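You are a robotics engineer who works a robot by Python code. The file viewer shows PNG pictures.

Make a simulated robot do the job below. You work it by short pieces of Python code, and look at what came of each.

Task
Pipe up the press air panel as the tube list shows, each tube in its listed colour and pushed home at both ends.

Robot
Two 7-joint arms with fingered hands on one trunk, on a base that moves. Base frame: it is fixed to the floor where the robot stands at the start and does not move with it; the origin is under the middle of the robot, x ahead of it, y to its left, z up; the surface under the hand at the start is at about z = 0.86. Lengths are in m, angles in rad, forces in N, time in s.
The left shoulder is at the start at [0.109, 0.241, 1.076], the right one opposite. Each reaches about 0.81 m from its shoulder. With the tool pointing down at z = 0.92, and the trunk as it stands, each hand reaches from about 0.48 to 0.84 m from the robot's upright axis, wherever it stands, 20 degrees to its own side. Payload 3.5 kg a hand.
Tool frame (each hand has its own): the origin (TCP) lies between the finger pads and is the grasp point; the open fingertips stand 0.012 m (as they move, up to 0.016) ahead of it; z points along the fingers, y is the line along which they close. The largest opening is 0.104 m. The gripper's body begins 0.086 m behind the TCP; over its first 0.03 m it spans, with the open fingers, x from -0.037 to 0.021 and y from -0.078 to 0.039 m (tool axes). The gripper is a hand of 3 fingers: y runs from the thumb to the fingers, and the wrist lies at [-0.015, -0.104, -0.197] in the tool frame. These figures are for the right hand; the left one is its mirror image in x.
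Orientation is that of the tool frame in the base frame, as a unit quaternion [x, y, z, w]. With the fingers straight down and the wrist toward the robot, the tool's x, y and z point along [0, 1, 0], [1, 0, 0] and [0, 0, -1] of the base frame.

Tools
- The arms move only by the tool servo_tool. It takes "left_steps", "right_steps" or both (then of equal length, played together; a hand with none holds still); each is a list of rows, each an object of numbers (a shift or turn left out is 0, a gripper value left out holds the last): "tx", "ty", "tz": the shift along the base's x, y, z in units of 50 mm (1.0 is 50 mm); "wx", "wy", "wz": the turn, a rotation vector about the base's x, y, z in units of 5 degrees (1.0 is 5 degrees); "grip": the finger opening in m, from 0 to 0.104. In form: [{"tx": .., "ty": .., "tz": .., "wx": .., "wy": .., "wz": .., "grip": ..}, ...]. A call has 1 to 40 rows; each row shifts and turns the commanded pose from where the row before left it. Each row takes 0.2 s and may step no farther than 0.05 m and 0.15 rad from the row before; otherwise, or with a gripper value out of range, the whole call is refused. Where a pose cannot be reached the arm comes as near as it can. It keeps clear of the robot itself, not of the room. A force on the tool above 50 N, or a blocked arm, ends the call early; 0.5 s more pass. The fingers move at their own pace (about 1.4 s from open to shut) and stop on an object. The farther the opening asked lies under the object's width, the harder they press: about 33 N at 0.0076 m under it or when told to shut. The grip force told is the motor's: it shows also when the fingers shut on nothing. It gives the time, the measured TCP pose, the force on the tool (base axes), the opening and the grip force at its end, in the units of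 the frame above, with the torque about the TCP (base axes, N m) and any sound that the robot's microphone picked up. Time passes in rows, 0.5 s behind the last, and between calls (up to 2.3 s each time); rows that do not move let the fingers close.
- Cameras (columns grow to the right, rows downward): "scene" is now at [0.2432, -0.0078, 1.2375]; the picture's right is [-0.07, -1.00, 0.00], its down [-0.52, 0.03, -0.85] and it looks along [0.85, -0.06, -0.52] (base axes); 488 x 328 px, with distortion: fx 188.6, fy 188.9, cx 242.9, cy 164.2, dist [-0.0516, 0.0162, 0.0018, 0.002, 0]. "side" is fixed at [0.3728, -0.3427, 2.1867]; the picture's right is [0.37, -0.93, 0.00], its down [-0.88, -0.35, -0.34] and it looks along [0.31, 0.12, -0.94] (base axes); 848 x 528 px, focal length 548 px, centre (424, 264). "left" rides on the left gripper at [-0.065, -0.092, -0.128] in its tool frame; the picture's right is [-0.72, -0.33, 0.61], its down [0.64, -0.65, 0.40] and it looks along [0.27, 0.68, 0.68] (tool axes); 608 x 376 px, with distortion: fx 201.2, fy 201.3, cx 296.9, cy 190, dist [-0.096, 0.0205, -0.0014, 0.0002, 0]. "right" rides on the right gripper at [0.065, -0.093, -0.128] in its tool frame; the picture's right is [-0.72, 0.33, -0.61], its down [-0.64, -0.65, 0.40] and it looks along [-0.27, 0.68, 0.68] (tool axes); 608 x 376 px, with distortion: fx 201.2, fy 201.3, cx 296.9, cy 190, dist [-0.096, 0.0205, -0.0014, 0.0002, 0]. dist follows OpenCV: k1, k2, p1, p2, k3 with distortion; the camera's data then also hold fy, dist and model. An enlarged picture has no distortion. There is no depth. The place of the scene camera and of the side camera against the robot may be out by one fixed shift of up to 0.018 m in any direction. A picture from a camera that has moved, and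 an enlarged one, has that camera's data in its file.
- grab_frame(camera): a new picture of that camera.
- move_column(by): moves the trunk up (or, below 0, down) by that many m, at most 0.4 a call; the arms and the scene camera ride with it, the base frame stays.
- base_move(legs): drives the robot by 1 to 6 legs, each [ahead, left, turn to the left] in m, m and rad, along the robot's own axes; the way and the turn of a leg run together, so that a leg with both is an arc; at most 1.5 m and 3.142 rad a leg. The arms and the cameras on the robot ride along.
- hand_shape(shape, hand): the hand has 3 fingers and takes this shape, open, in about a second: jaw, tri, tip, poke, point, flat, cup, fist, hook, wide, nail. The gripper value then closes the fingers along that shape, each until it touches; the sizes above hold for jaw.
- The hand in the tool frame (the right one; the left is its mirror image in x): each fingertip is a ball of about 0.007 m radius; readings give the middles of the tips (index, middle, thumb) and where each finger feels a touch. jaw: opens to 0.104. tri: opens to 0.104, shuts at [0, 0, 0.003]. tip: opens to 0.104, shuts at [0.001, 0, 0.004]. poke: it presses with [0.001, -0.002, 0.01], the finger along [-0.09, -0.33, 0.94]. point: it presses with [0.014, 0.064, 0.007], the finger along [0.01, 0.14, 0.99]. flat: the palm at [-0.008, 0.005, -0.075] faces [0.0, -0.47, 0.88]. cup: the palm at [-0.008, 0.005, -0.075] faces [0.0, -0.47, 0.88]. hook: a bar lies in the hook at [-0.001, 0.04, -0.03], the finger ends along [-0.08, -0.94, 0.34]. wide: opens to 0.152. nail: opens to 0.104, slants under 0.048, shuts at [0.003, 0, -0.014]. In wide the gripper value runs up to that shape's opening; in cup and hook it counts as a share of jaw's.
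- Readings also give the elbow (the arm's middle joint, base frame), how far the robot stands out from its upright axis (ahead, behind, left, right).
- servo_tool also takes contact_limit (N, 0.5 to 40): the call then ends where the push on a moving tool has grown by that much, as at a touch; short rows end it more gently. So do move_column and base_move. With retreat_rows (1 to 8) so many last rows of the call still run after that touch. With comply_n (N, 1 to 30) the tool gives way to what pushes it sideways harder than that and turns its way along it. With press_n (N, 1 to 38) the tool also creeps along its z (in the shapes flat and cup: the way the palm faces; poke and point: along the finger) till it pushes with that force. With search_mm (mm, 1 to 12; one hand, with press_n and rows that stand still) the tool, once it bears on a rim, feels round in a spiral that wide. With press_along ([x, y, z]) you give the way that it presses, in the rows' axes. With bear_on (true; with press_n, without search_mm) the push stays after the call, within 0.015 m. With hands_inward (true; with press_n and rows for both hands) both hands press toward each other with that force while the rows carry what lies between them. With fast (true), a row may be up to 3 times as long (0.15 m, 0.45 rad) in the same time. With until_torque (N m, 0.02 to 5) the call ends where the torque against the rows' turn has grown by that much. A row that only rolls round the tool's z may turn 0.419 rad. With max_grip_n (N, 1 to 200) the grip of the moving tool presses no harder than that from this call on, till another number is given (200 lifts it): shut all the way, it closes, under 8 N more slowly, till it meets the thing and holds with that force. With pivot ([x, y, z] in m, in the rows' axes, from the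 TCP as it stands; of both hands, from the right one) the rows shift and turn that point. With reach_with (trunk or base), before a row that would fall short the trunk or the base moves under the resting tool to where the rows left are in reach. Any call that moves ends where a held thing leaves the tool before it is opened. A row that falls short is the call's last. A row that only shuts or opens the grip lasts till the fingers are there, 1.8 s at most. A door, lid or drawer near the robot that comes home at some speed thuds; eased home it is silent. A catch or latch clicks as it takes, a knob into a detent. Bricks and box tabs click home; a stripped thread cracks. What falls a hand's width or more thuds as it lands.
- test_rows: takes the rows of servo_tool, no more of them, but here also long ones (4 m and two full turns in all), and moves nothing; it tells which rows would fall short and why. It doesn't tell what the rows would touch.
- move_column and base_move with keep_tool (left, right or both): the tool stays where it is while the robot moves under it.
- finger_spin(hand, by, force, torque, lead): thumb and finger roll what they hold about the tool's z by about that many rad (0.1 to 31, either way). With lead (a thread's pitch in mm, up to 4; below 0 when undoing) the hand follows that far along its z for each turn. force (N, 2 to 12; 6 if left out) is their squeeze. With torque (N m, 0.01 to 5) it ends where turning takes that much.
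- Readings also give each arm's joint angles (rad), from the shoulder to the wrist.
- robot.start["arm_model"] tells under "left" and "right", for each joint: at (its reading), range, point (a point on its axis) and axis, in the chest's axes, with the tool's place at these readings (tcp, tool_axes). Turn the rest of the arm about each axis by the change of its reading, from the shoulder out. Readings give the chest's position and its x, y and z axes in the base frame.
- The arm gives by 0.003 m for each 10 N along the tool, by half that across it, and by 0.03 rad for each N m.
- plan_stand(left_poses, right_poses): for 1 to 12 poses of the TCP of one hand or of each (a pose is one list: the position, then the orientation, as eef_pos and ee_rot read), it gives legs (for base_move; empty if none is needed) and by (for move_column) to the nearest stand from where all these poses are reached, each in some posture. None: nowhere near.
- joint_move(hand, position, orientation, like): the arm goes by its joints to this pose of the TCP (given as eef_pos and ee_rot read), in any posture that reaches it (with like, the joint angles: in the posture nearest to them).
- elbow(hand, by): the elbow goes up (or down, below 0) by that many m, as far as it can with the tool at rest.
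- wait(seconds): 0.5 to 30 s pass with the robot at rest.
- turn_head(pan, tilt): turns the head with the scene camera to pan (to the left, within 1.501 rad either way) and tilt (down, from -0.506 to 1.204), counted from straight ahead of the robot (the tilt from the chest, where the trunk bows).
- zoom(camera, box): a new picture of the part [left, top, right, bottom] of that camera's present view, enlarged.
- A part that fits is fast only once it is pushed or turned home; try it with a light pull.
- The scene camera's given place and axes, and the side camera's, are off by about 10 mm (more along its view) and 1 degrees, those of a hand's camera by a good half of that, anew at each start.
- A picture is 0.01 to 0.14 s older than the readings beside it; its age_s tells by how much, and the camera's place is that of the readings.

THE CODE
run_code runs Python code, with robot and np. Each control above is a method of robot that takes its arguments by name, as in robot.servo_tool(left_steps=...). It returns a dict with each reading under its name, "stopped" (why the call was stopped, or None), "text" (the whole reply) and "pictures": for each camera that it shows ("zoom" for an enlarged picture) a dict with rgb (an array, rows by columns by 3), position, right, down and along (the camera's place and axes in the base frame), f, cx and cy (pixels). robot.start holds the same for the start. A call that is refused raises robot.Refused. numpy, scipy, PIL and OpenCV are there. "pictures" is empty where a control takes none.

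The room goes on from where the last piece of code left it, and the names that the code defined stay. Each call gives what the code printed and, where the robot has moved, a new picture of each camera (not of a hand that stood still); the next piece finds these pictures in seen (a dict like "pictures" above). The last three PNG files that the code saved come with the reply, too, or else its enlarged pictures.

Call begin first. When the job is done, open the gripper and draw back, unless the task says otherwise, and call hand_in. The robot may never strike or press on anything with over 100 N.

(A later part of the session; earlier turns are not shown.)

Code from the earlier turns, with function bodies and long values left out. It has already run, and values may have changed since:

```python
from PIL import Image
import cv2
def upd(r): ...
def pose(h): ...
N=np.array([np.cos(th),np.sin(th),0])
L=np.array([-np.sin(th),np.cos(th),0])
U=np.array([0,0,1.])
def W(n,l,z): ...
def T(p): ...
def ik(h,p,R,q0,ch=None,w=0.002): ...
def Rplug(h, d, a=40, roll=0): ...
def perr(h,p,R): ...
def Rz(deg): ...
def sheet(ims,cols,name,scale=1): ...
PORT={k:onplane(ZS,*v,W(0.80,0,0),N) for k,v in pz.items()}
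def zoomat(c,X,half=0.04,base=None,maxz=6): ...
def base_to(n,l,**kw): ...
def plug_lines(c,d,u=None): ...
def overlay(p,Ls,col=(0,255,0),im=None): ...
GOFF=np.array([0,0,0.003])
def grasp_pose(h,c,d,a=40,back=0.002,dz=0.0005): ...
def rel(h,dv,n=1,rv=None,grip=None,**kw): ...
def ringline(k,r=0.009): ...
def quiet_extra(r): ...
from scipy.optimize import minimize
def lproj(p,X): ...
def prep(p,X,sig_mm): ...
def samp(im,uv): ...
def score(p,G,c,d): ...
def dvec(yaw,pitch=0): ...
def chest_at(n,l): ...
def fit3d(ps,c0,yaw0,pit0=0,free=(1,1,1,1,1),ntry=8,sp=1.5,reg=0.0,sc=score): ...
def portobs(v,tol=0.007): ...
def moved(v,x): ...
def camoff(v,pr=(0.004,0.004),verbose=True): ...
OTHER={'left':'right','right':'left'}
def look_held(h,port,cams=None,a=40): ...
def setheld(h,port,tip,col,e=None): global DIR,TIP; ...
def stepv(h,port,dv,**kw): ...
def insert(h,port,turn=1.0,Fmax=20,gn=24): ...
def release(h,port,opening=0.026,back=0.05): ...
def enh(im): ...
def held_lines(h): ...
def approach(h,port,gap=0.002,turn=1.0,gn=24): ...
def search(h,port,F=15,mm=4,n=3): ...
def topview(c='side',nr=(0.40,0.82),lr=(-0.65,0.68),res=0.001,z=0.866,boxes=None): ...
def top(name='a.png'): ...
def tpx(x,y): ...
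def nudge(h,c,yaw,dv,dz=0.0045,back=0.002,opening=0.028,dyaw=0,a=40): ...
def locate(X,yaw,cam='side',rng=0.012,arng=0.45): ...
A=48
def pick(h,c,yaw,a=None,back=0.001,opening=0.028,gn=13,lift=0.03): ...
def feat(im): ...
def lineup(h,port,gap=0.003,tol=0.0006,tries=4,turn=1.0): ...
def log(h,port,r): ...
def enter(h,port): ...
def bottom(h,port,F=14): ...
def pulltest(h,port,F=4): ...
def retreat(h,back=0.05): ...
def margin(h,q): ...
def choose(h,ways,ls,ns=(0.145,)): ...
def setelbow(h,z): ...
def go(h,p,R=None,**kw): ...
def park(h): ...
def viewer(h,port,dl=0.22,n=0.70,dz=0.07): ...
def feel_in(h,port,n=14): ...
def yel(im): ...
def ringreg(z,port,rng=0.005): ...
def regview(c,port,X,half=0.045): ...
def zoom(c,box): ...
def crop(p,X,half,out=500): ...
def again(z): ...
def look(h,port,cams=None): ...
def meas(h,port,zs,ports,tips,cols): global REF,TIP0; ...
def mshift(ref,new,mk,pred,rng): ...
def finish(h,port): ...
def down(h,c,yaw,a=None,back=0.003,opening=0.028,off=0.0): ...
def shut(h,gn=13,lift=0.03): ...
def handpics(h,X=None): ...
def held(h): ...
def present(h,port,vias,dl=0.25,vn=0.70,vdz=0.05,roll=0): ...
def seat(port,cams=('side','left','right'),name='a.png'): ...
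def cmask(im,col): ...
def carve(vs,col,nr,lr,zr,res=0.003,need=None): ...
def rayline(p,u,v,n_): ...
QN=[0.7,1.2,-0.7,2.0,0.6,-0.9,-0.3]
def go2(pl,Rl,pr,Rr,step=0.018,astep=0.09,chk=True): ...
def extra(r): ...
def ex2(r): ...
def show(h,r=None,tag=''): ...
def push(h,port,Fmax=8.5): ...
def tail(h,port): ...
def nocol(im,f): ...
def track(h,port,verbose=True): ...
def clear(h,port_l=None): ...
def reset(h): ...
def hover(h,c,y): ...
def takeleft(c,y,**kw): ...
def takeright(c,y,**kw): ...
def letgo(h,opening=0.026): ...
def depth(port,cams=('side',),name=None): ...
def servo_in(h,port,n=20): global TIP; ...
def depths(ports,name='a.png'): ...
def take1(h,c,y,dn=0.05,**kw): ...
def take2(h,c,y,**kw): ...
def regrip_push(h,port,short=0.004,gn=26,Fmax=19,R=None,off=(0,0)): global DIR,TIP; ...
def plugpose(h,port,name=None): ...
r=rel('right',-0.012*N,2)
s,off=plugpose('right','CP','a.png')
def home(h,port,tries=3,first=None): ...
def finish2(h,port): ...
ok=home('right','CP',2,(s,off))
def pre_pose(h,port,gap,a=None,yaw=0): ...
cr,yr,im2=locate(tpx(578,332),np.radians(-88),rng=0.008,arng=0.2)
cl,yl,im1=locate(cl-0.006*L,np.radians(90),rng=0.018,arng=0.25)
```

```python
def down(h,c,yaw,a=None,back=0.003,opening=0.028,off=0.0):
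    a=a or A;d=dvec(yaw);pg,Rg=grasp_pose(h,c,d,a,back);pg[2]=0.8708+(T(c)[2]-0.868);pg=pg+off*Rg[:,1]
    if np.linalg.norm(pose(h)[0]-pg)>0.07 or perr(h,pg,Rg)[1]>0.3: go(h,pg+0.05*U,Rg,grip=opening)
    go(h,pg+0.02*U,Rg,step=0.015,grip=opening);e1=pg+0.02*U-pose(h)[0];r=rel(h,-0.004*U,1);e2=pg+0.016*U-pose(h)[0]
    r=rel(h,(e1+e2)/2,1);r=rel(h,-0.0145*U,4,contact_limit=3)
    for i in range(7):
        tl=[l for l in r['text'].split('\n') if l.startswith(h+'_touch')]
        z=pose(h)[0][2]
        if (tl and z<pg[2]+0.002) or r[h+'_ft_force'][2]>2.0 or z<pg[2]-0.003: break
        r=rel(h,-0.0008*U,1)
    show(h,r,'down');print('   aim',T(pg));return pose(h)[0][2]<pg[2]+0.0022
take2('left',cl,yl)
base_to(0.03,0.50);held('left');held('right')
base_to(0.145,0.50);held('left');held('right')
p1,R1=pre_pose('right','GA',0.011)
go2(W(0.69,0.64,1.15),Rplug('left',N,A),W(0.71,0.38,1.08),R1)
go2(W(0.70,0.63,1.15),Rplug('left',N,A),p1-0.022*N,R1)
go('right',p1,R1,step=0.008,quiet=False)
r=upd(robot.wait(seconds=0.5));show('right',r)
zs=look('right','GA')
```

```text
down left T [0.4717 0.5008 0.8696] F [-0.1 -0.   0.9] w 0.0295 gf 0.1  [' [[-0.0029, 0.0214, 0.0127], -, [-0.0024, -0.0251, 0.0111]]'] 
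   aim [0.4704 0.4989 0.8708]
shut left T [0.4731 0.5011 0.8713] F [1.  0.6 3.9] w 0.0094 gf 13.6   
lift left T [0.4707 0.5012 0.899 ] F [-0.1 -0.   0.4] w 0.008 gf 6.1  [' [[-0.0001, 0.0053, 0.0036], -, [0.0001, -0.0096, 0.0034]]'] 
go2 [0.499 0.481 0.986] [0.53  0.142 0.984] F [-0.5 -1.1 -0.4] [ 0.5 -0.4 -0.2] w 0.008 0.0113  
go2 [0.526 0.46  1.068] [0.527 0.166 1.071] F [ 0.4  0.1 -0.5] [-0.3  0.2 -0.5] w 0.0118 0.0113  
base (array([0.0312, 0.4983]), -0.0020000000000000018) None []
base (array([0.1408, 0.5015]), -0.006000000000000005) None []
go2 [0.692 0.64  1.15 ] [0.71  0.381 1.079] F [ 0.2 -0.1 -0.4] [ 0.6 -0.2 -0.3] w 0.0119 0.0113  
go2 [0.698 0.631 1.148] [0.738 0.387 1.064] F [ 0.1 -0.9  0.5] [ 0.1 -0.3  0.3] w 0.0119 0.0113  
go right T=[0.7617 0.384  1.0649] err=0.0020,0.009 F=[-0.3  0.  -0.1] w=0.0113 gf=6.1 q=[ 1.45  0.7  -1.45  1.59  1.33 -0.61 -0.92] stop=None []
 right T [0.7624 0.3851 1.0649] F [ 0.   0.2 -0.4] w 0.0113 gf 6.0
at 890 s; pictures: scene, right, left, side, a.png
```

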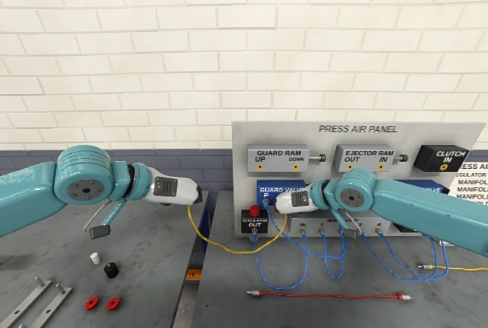

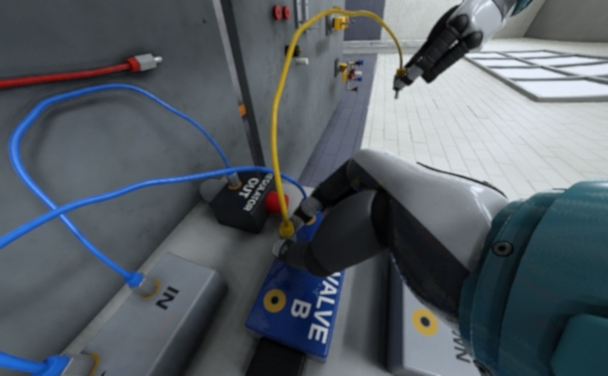

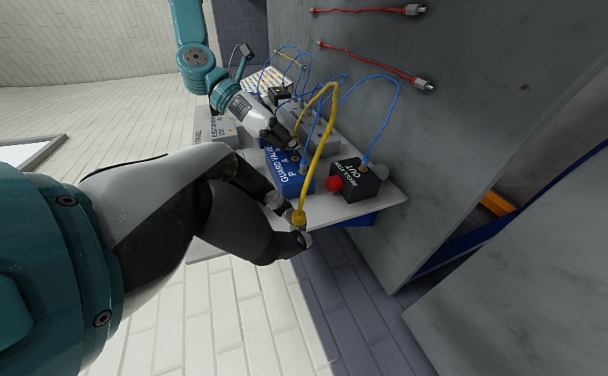

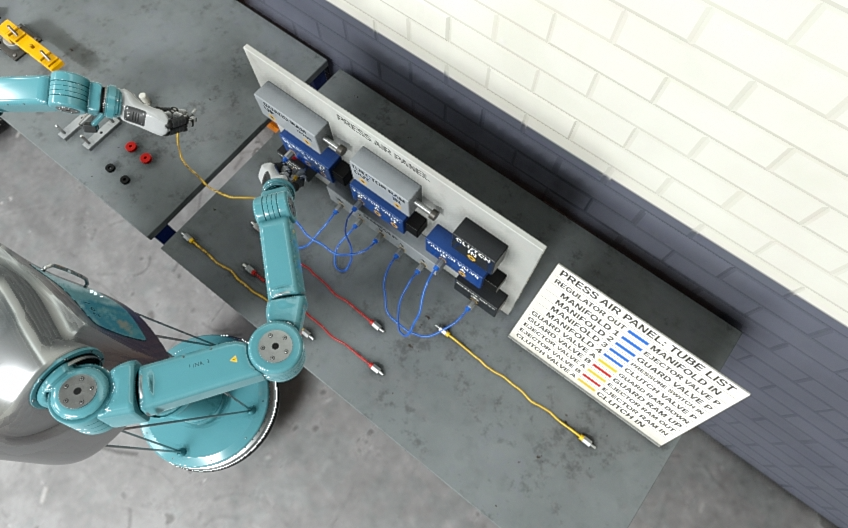

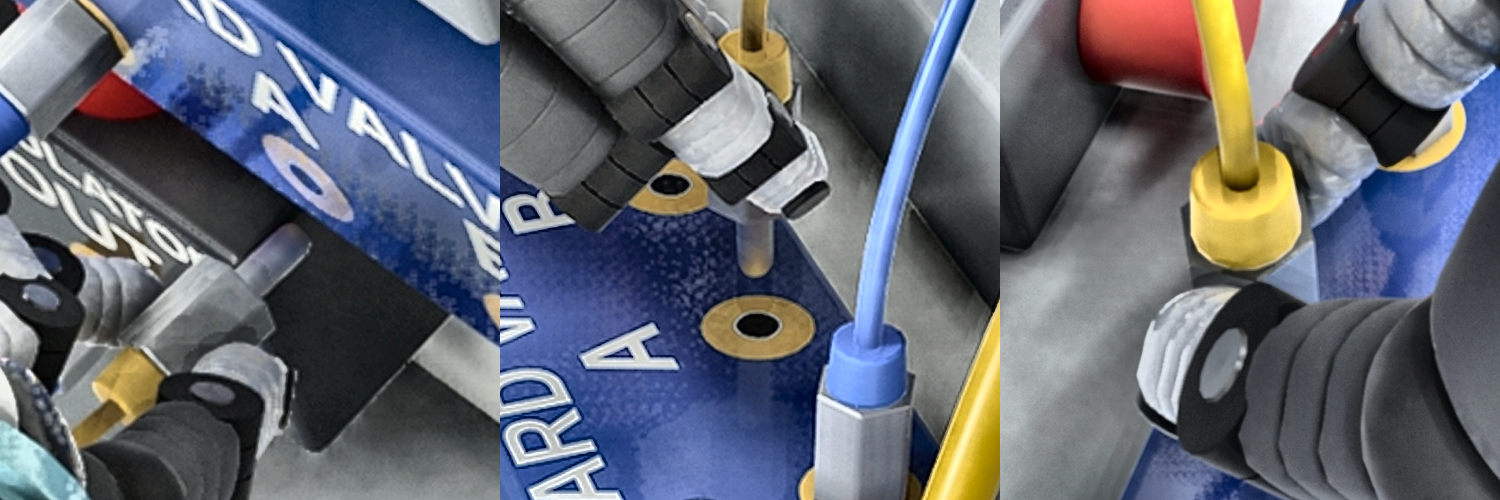

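```python
meas('right','GA',zs,[(308,179),(258,325),None],[(297,231),(257,270),None],[(116,403),(255,43),(241,178)])
ok=finish('right','GA');print(ok);zs=seat('GA',name='b.png');show('left')
```

```text
tip-port [-0.0079 -0.0043 -0.0013] len 0.0419 yaw,pitch [-1.7 -2.1] TIP [-0.0181 -0.0034  0.024 ] (array([0., 0.]), array([0.0003, 0.0009, 0.0006]))
   seen [-7.9 -4.3 -1.3] read [-7.9 -4.3 -1.3] 1.0 0.0 Fn 0.0 0.0113
   seen [-1.4 -0.3  0.1] read [-1.3  0.4  1. ] 0.86 0.4 Fn -0.9 0.0113
   seen [ 1.2 -0.   0.6] read [ 0.1 -1.   1.8] 0.81 0.3 Fn -0.3 0.0113
   seen [2.8 0.6 0.6] read [1.7 0.8 1.4] 0.73 0.3 Fn -0.6 0.0113
   seen [ 4.  -0.2  0.8] read [ 4.6 -0.7 -0. ] 0.67 0.4 Fn -2.8 0.0112
   [7.3 1.4 0.7] [-2.6  1.9 -1.3] 0.01 15.1  
   [8.3 0.1 2. ] [-4.1  0.3 -0.7] 0.0101 14.8  
   [ 8.3  0.3 -0.1] [-5.8  0.8  0.4] 0.0101 15.1  
   [9.2 0.5 0.5] [-7.7  0.  -0.9] 0.0107 15.1  
   [10.5  0.9  0.6] [-11.1   1.3  -0.7] 0.0106 14.2  
push: short
open right T [0.7795 0.3887 1.0672] F [-0.1  0.7  0. ] w 0.0255 gf 0.2   
   short 5.2 yaw -1.5 pitch -2.8 collar off [0.8 1.5] [np.float64(0.65), np.float64(0.68), np.float64(0.67)]
shut right T [0.7683 0.3868 1.0654] F [-0.1 -1.1  0.4] w 0.0069 gf 19.3   
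level right T [0.7682 0.3866 1.0647] F [-1.8  1.7  0.1] w 0.005 gf 26.2   
   [ 9.2  0.1 -0.4] [-5.   2.4  0.3] 0.0053 26.8  
   [ 9.8  0.7 -0.2] [-8.   1.9  0.5] 0.0054 25.7  
   [ 9.9  1.5 -1.2] [-9.7  1.4 -0.2] 0.0054 25.9  
   [11.4  2.8 -0.5] [-11.7   0.7   1.1] 0.0054 26.1  
   [11.2  3.2  0.4] [-14.7   0.2   1.1] 0.0055 25.5  
   [14.2  2.8 -0.4] [-12.2   1.5   1.4] 0.0054 26.2  ['heard: snap']
   [14.4  2.8 -0. ] [-14.4   0.6  -0.4] 0.0054 25.8  
open right T [0.773  0.3873 1.0658] F [0.8 0.3 0.1] w 0.0285 gf 0.1   
   pull [(-0.1, 1.8), (-0.1, 5.6)]  
back right T [0.7469 0.3854 1.1088] F [ 0.8 -0.2  0.4] w 0.0264 gf 0.1   
True
 left T [0.6988 0.6307 1.1497] F [0.4 0.  0.3] w 0.0091 gf 5.9
at 919 s; pictures: scene, right, side, b.png
```

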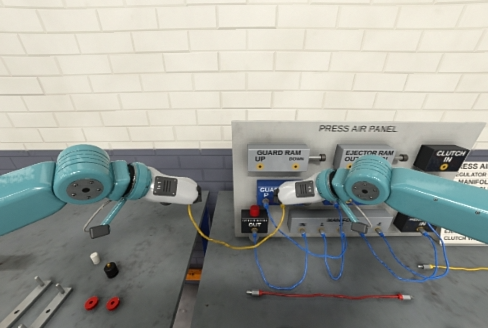

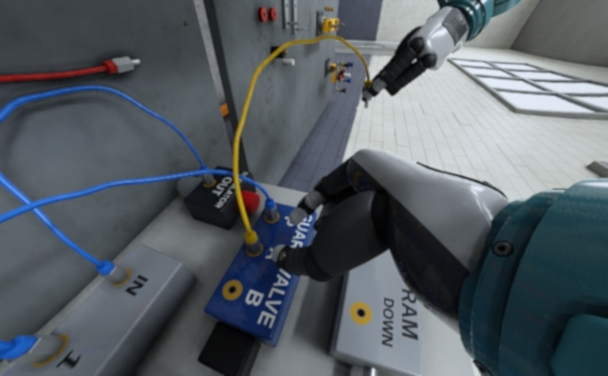

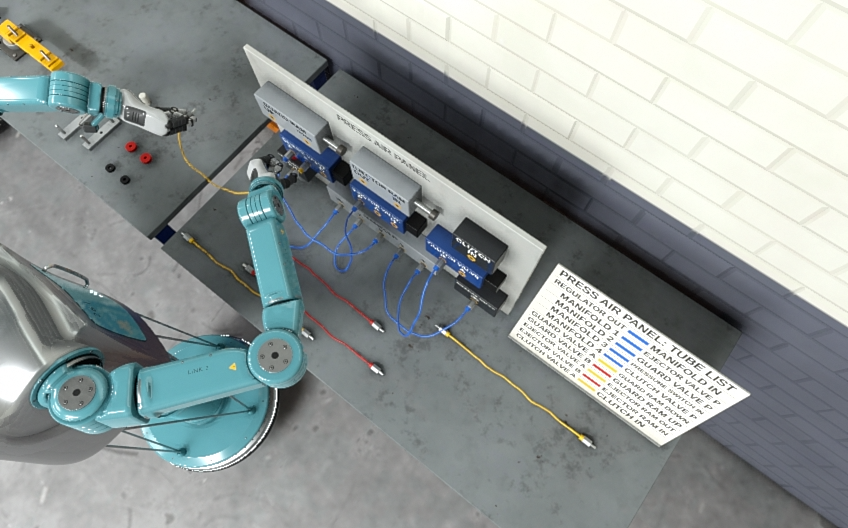

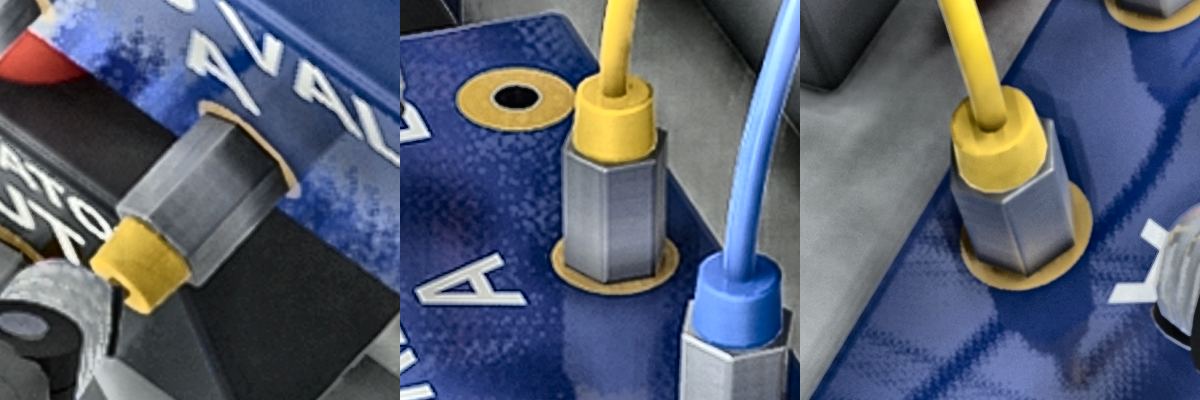

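```python
print(T(pose('left')[0]),T(pose('right')[0]))
go('right',W(0.68,0.28,1.20),Rplug('right',N,A),step=0.02)
held('left')
```

```text
[0.6988 0.6307 1.1497] [0.7469 0.3854 1.1088]
at 921 s; pictures: scene, right, side
```

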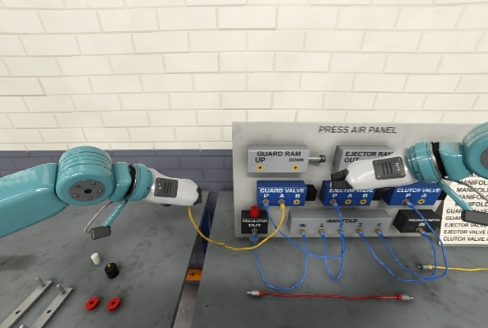

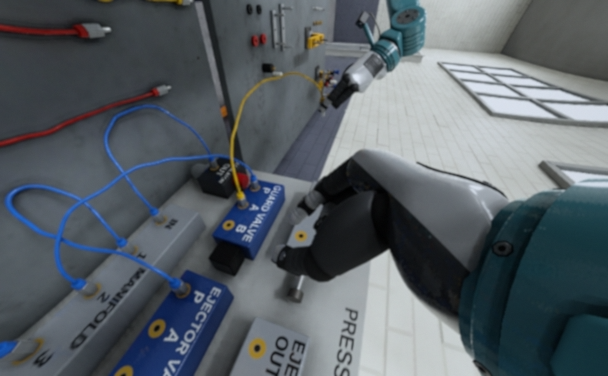

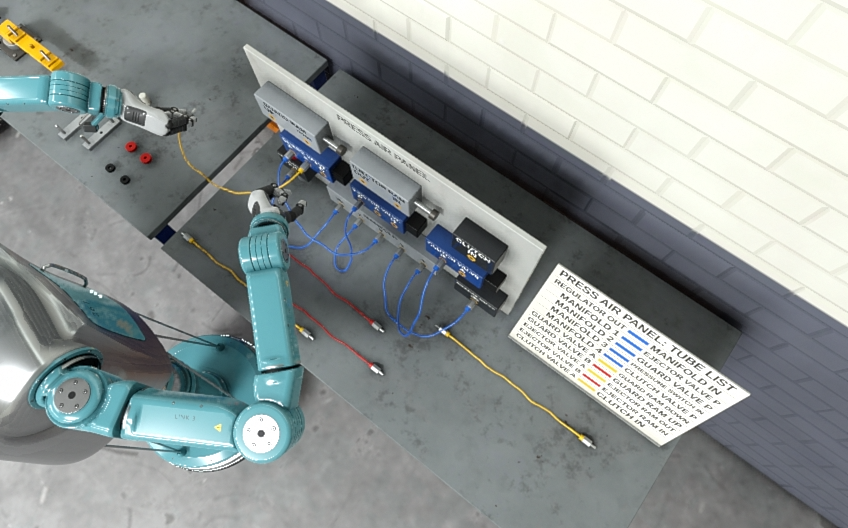

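```python
base_to(0.145,0.36,keep_tool='left');held('left')
go('right',W(0.70,0.11,1.26),Rplug('right',N,A),step=0.02)
zs=present('left','GDN',[(W(0.70,0.50,1.19),None),(W(0.705,0.38,1.19),None)],dl=0)
```

```text
base (array([0.143 , 0.3563]), 0.0010000000000000009) None []
go left T=[0.7598 0.3549 1.1853] err=0.0011,0.003 F=[-0.3 -0.3 -0.5] w=0.0091 gf=5.9 q=[ 1.6   0.38 -1.25  1.5   1.21 -0.94 -0.69] stop=None []
 left T [0.7596 0.3548 1.1853] F [-0.3  0.8 -0.6] w 0.0091 gf 5.9
at 935 s; pictures: scene, right, left, side, a.png
```

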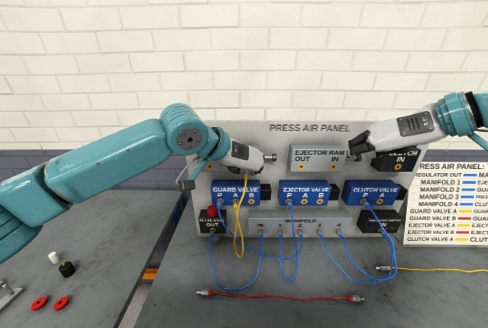

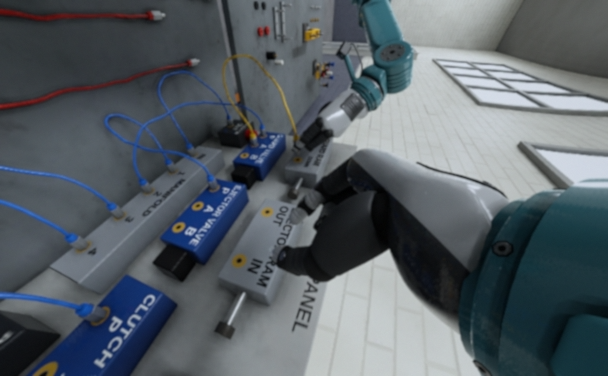

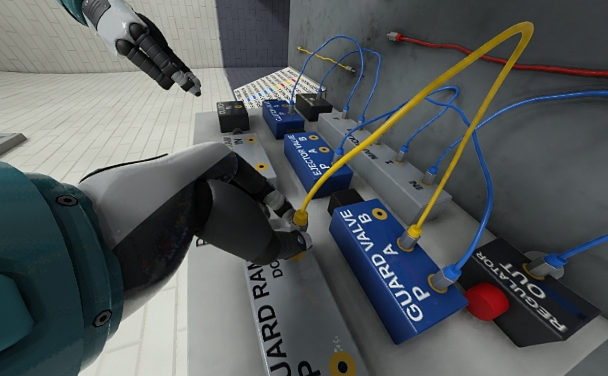

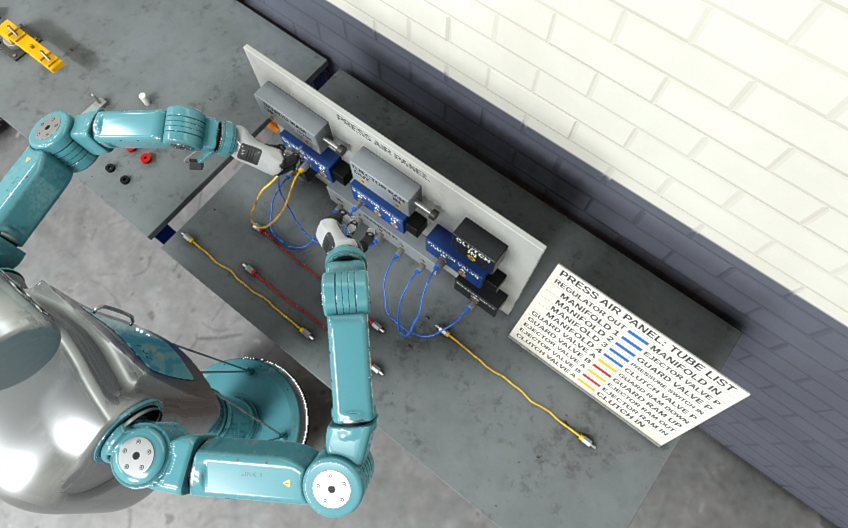

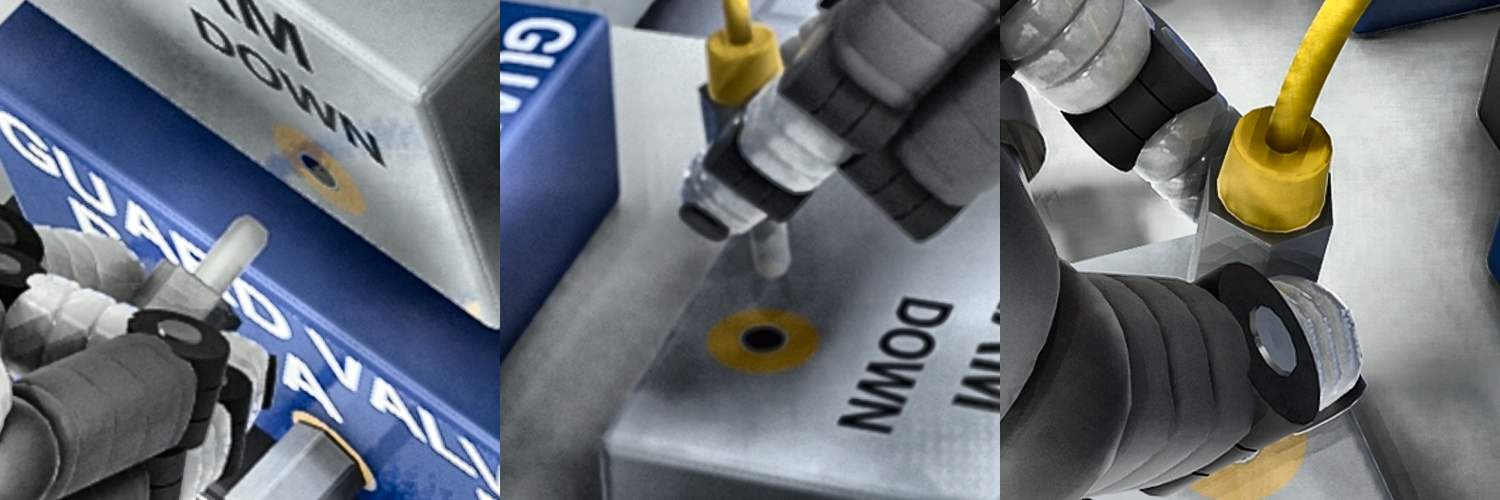

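```python
meas('left','GDN',zs,[(319,169),(264,339),None],[(255,226),(272,267),None],[None,(241,38),(283,140)])
ok=finish('left','GDN');print(ok)
_=seat('GDN',name='b.png')
```

```text
tip-port [-0.0147 -0.      0.0018] len 0.0408 yaw,pitch [-0.2  6.2] TIP [ 0.017  -0.0011  0.0193] (array([0.0001, 0.0001]), array([0., 0.]))
   seen [-14.8  -0.1   1.8] read [-14.7  -0.    1.8] 1.0 0.0 Fn -0.3 0.0091
   seen [-6.  -0.3  1.3] read [-5.8  1.2 -0.1] 0.68 0.1 Fn 0.4 0.0091
   seen [-2.   0.  -0.2] read [-3.  -0.1 -0.7] 0.66 0.2 Fn -0.6 0.0091
   seen [ 0.9  0.3 -0. ] read [ 0.5  1.3 -0.7] 0.64 0.1 Fn -0.0 0.0091
   seen [2.1 0.3 0.1] read [1.9 0.4 0.5] 0.64 0.1 Fn 0.2 0.0091
   seen [2.7 0.5 0. ] read [1.8 0.  1.5] 0.63 0.1 Fn -0.7 0.0089
   seen [4.3 0.3 0.2] read [4.3 1.9 0.7] 0.6 0.2 Fn -2.7 0.0087
   [ 5.3 -1.7 -0.5] [-6.5  1.5  0. ] 0.0087 15.3  
   [ 7.8 -2.   0.2] [-11.3   1.3  -0.8] 0.0089 15.0  
push: short
open left T [0.7798 0.3553 1.1824] F [ 0.  -0.4 -0.3] w 0.0289 gf 0.1   
   short 10.3 yaw 0.8 pitch 5.7 collar off [-0.5 -3.6] [np.float64(0.36), np.float64(0.68), np.float64(0.75)]
shut left T [0.7618 0.3558 1.1803] F [-0.   0.4 -0.4] w 0.0071 gf 0.1   
level left T [0.7612 0.3574 1.1833] F [-1.5  2.  -1. ] w 0.0007 gf 19.8   
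   [3.5 0.2 0.5] [-0.5  0.8  0.1] 0.0007 25.6 stopped in row 1 (left hand): the held thing left the tool; the commanded pose is now the measured one 
no snap
open left T [0.7609 0.3576 1.1835] F [1.  0.9 0.4] w 0.0254 gf 0.0   
   short 4.3 yaw 5.0 pitch -4.0 collar off [-2.6  2.1] [np.float64(0.24), np.float64(0.07), np.float64(0.08)]
shut left T [0.7687 0.3523 1.1853] F [-0.6 -0.3  0.8] w 0.0001 gf 25.9   
level left T [0.7678 0.3563 1.1834] F [ 0.1  0.1 -0.9] w 0.0001 gf 26.4   
   [11.  -0.2  0.9] [ 0.2 -0.5 -0.3] 0.0001 26.3  
   [14.2  0.1  0.8] [0.4 0.2 0.1] 0.0001 25.6  
   [15.  -1.1  2.4] [ 0.  -0.1  0. ] 0.0001 25.8  
   [17.1 -2.8  1.7] [ 0.6  0.3 -0.5] 0.0001 25.9  
   [18.8 -0.1  1.2] [ 0.2 -0.6 -0.1] 0.0001 25.7  
   [21.1 -0.5  1.8] [0.2 0.5 0.5] 0.0001 25.7  
   [23.9 -2.4  2.1] [0.3 0.3 0.2] 0.0001 25.7  
no snap
open left T [0.782  0.3539 1.1855] F [-0.4  0.2 -0.7] w 0.0264 gf 0.1   
   short 6.6 yaw 0.5 pitch -6.5 collar off [-0.3  3.7] [np.float64(0.19), np.float64(0.1), np.float64(0.2)]
shut left T [0.7668 0.3544 1.1889] F [-0.3  0.   0.1] w 0.0 gf 26.6   
level left T [0.7665 0.3553 1.1845] F [0.6 0.3 0.3] w 0.0 gf 26.0   
   [10.  -0.9 -0.4] [-1.2  1.1  0.2] 0.0 25.8  
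   [11.8 -0.7 -0.2] [-0.  -0.3 -0.3] 0.0 26.0  
   [12.9  1.1  0.2] [0.9 0.5 0.6] 0.0 26.3  
   [15.2  2.2  0. ] [ 0.5 -0.8 -0.3] 0.0 26.1  
   [18.   0.7  0.2] [ 0.1 -0.5 -0.2] 0.0 25.6  
   [20.   1.7  0.2] [-0.1  0.2  0.1] 0.0 26.1  
   [22.7  1.1  0.8] [ 0.5 -0.2 -0.7] 0.0 25.8  
no snap
open left T [0.7818 0.3567 1.1852] F [ 0.2 -0.  -0.5] w 0.0283 gf 0.2   
False
at 981 s; pictures: scene, left, side, b.png
```

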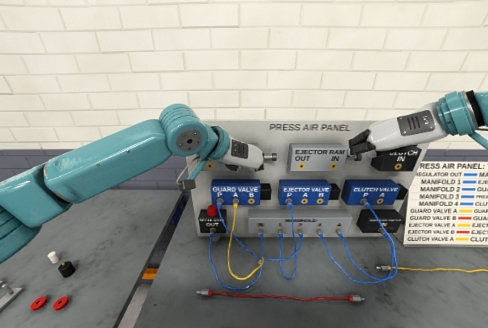

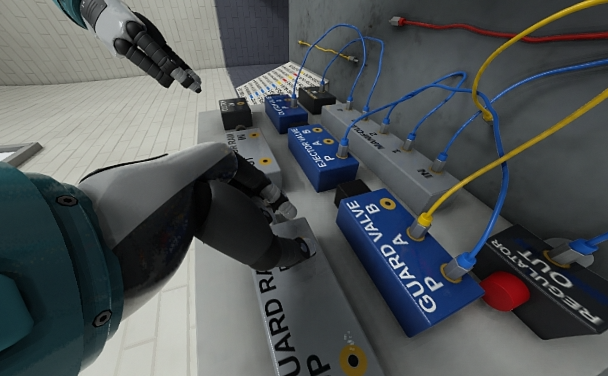

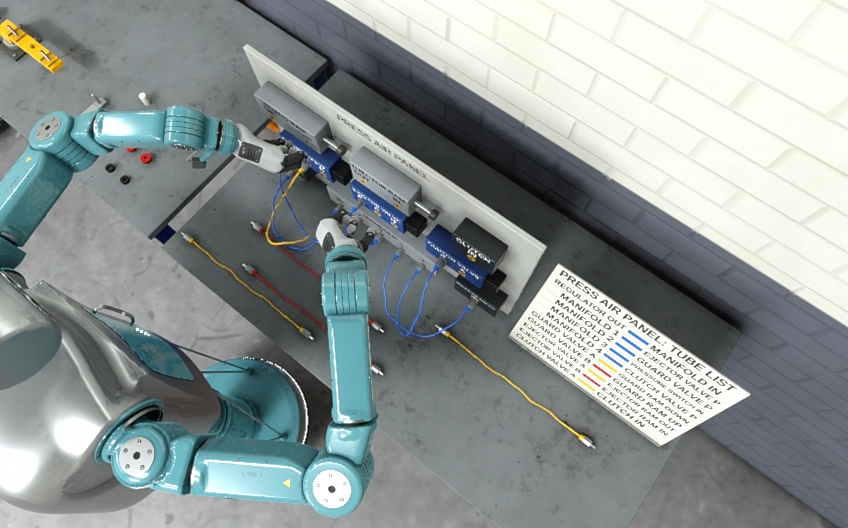

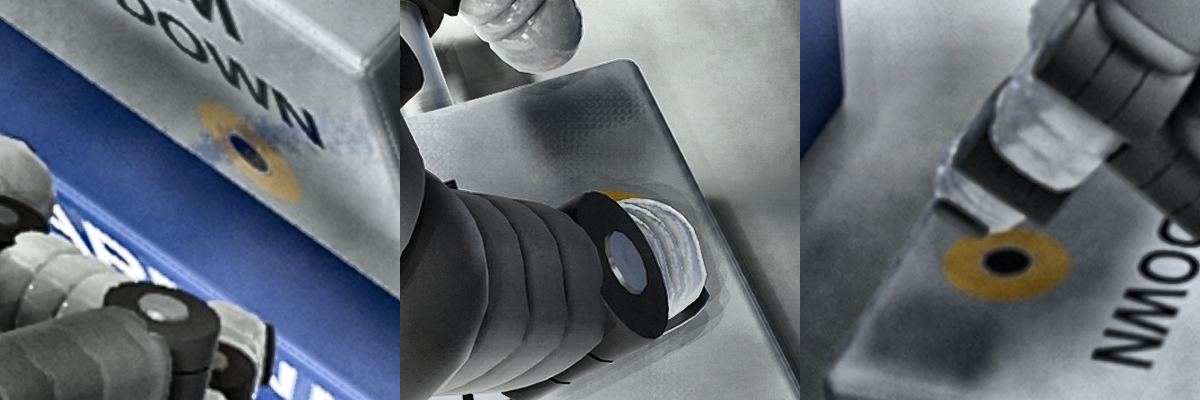

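```python
print(GOFF)
go('left',W(0.70,0.42,1.22),Rplug('left',N,A),step=0.02)
X=W(0.70,0.33,0.92)
ims=[crop(zoomat(c,X,0.12),X,0.12,500) for c in ('scene','side','left','right')]
sheet([enh(z['rgb']) for z in ims],2,'a.png')
```

```text
[0.    0.    0.003]
at 983 s; pictures: scene, left, side, a.png
```

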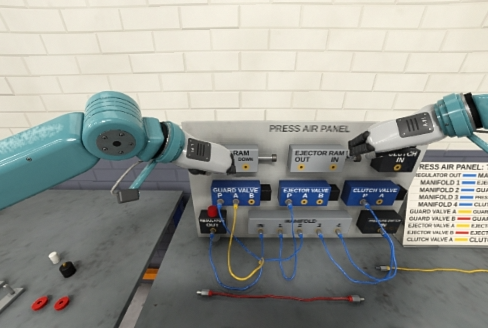

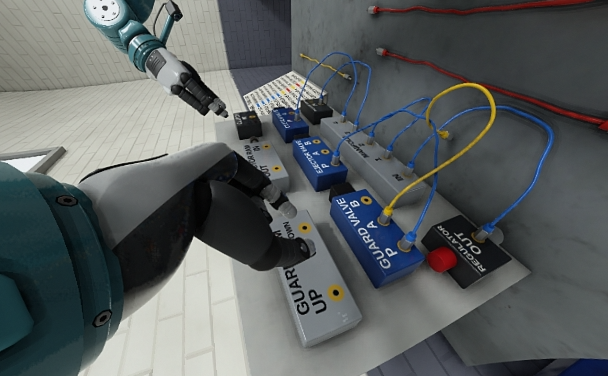

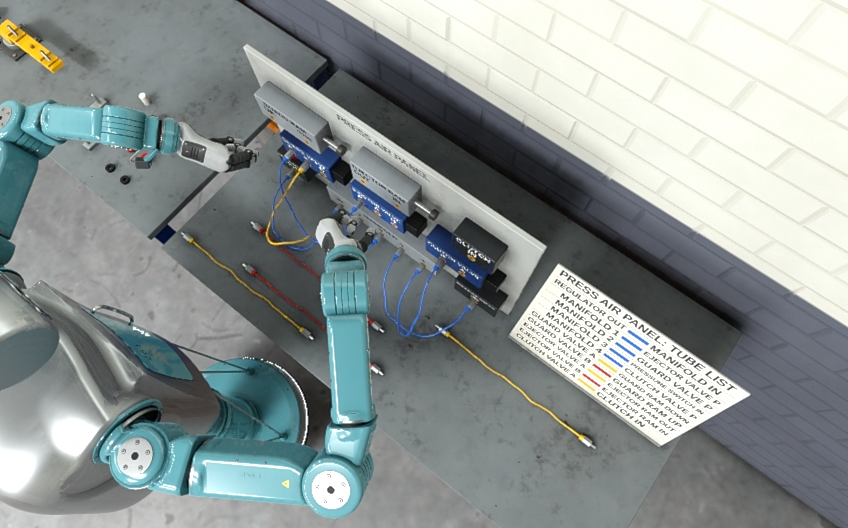

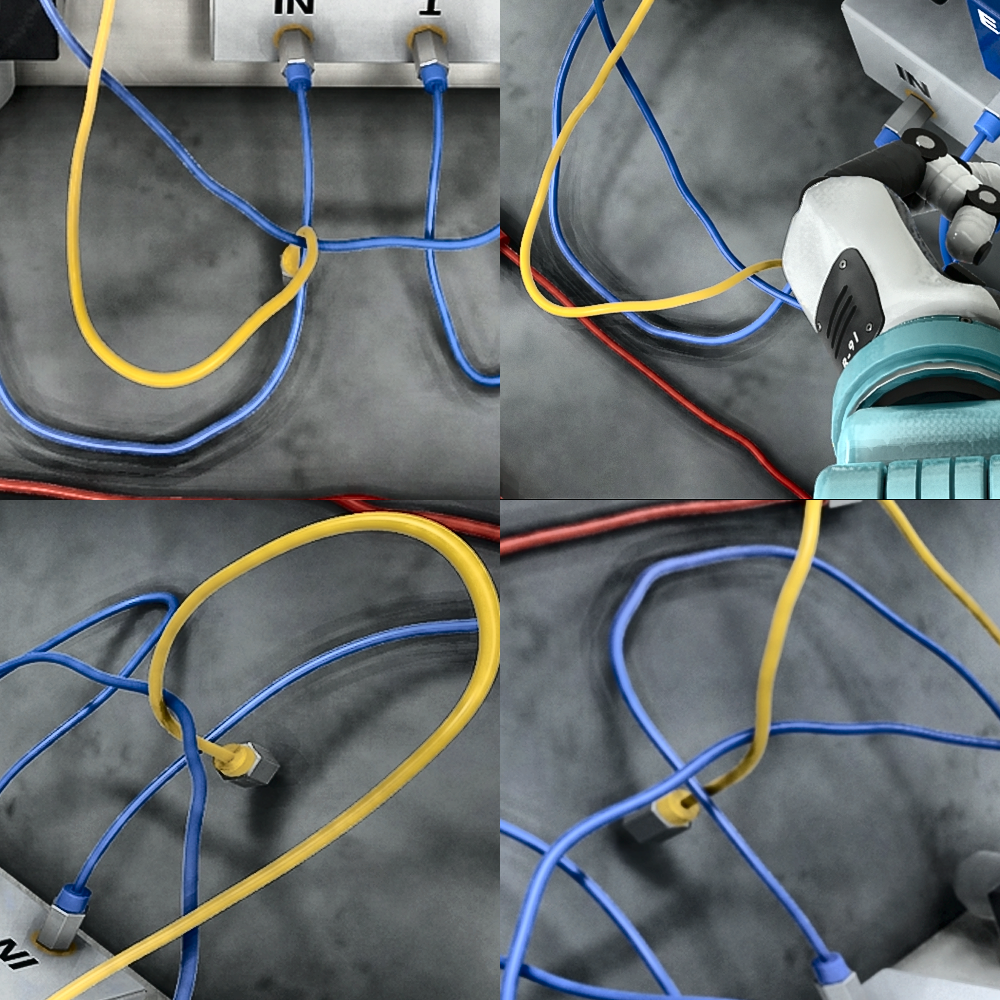

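```python
from scipy import ndimage as ndi
def cmask(rgb,col):
    hsv=cv2.cvtColor(rgb,cv2.COLOR_RGB2HSV).astype(int);H,S,V=hsv[...,0],hsv[...,1],hsv[...,2]
    if col=='y': return (H>15)&(H<36)&(S>100)&(V>70)
    if col=='b': return (H>100)&(H<122)&(S>110)&(V>50)
    if col=='r': return ((H<8)|(H>172))&(S>110)&(V>50)
def carve(vs,col,lo,hi,st=0.002,tol=0.002):
    g=np.stack(np.meshgrid(*[np.arange(a,b,st) for a,b in zip(lo,hi)],indexing='ij'),-1).reshape(-1,3)
    P=g[:,0:1]*N+g[:,1:2]*L+g[:,2:3]*U+W(0,0,0);ok=np.ones(len(g),bool);tot=np.zeros(len(g))
    for v in vs:
        D=ndi.distance_transform_edt(~cmask(v['rgb'],col));uv=lproj(v,P);hh,ww=D.shape
        ins=(uv[:,0]>=0)&(uv[:,0]<ww-1)&(uv[:,1]>=0)&(uv[:,1]<hh-1)
        d=D[np.clip(uv[:,1].round().astype(int),0,hh-1),np.clip(uv[:,0].round().astype(int),0,ww-1)]/v['f']*np.linalg.norm(P-v['position'],axis=1)
        ok&=ins&(d<tol);tot+=d
    return g[ok],tot[ok]
X=W(0.69,0.35,0.97)
vs=[crop(zoomat(c,X,0.14),X,0.14,600) for c in ('scene','left','right')]
g,tot=carve(vs,'y',(0.56,0.26,0.86),(0.80,0.45,1.09),tol=0.003)
print(len(g))
import matplotlib;matplotlib.use('Agg');import matplotlib.pyplot as plt
gb,_=carve(vs,'b',(0.56,0.22,0.86),(0.78,0.48,1.07),st=0.003,tol=0.002)
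fig,ax=plt.subplots(1,3,figsize=(15,5))
for a,(i,j) in zip(ax,((1,0),(0,2),(1,2))):
    a.plot(gb[:,i],gb[:,j],'b.',ms=1);a.plot(g[:,i],g[:,j],'y.',ms=2);a.set_aspect('equal');a.grid();a.set_xlabel('nlz'[i]);a.set_ylabel('nlz'[j])
    if i==1:a.invert_xaxis()
fig.savefig('b.png');sheet([v['rgb'] for v in vs],3,'a.png')
```

```text
4423
Traceback (most recent call last):
  File "code100", line 20, in <module>
    import matplotlib;matplotlib.use('Agg');import matplotlib.pyplot as plt
    ^^^^^^^^^^^^^^^^^
ModuleNotFoundError: No module named 'matplotlib'
at 983 s; pictures: 1880_zoom.png, 1882_zoom.png, 1884_zoom.png
```

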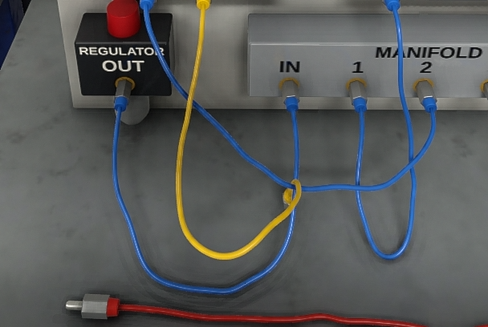

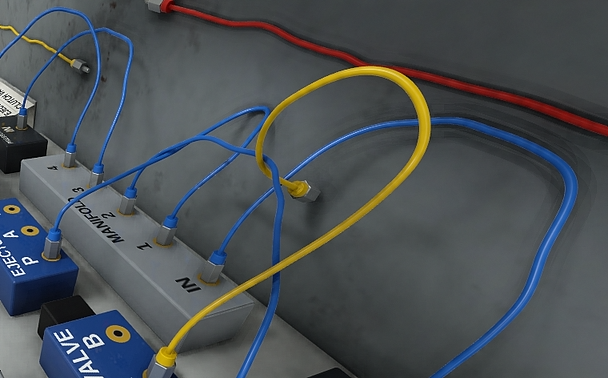

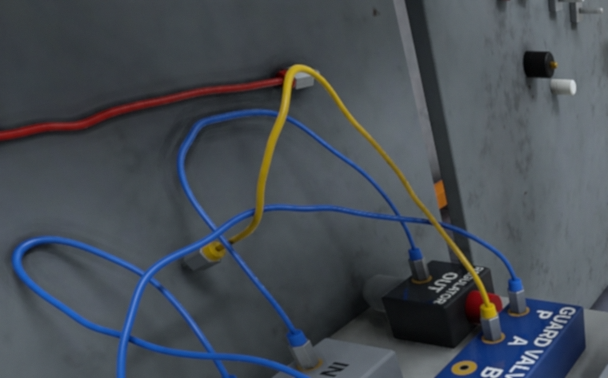

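```python
def plot3(sets,lo,hi,name='b.png',s=2000):
    ims=[]
    for (i,j,fi) in((1,0,True),(0,2,False),(1,2,True)):
        im=np.full((560,560,3),255,np.uint8);c=(np.array(lo)+hi)/2
        X_=lambda a:(280+(-1 if fi else 1)*(a-c[i])*s);Y_=lambda b:(280-(b-c[j])*s)
        for a in np.arange(np.ceil(lo[i]/0.02)*0.02,hi[i],0.02):
            cv2.line(im,(int(X_(a)),0),(int(X_(a)),560),(220,220,220),1);cv2.putText(im,'%d'%round(a*100),(int(X_(a))-8,550),0,0.4,(0,0,0),1)
        for b in np.arange(np.ceil(lo[j]/0.02)*0.02,hi[j],0.02):
            cv2.line(im,(0,int(Y_(b))),(560,int(Y_(b))),(220,220,220),1);cv2.putText(im,'%d'%round(b*100),(2,int(Y_(b))+4),0,0.4,(0,0,0),1)
        for g_,col in sets:
            for p in g_: cv2.circle(im,(int(X_(p[i])),int(Y_(p[j]))),1,col,-1)
        cv2.putText(im,'nlz'[i]+' '+'nlz'[j],(250,15),0,0.6,(0,0,0),1);ims.append(im)
    Image.fromarray(np.hstack(ims)).save(name)
plot3([(gb,(40,80,255)),(g[tot<0.002],(230,170,0))],(0.56,0.22,0.85),(0.81,0.48,1.10))
```

```text
Traceback (most recent call last):
  File "code101", line 14, in <module>
    plot3([(gb,(40,80,255)),(g[tot<0.002],(230,170,0))],(0.56,0.22,0.85),(0.81,0.48,1.10))
            ^^
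NameError: name 'gb' is not defined
at 983 s; pictures: none, as the robot has not moved
```

```python
gb,_=carve(vs,'b',(0.56,0.22,0.86),(0.78,0.48,1.07),st=0.003,tol=0.0015)
plot3([(gb,(40,80,255)),(g[tot<0.002],(230,170,0))],(0.56,0.22,0.85),(0.81,0.48,1.10))
```

```text
at 983 s; pictures: b.png
```

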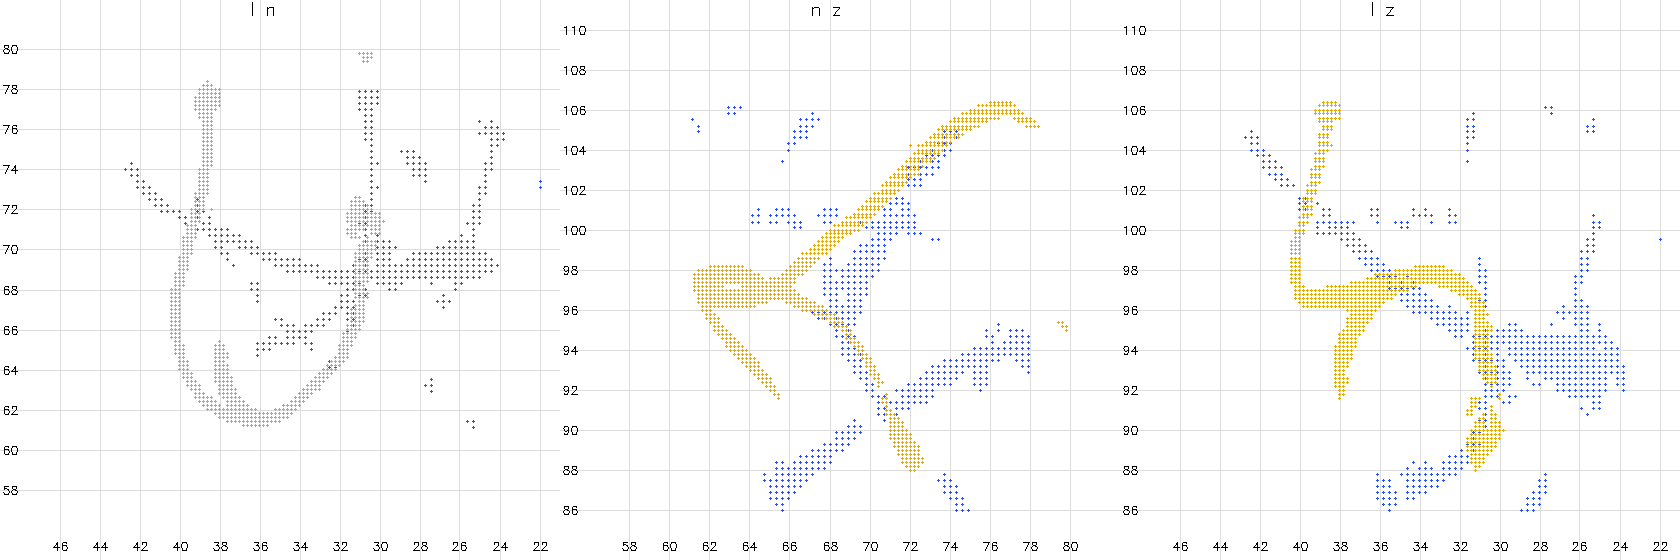

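```python
def RP(h,d,u,a=A):
    d=np.array(d,float);d/=np.linalg.norm(d);u=np.array(u,float);u=u-d*(u@d);u/=np.linalg.norm(u)
    a=np.radians(a);z=d*np.sin(a)-u*np.cos(a);s=-1 if h=='right' else 1
    x=s*(d*np.cos(a)+u*np.sin(a));return np.array([x,np.cross(z,x),z]).T
base_to(0.09,0.31)
Rt=RP('left',L+0.1*N,U,-10)
go('left',W(0.63,0.42,1.15),RP('left',L+N,U,20),step=0.02,grip=0.03)
go('left',W(0.619,0.352,1.02),Rt,step=0.02,grip=0.03)
Rg=RP('right',-U,-L)
print(ik('right',W(0.64,0.33,1.01),Rg,QN))
go('right',W(0.64,0.10,1.15),RP('right',N-L,U,30),step=0.02)
upd(robot.wait(seconds=0.5))
X=W(0.62,0.352,0.985)
vs=[crop(zoomat(c,X,0.06),X,0.06,500) for c in ('scene','side','left','right')]
sheet([enh(v['rgb']) for v in vs],2,'a.png')
```

```text
base (array([0.0946, 0.3102]), -0.0030000000000000027) None []
(array([ 0.6589,  0.1486, -0.5537,  1.6959,  0.5236, -1.1596,  0.9238]), np.float64(3.124744856965786e-05))
at 991 s; pictures: scene, right, left, side, a.png
```

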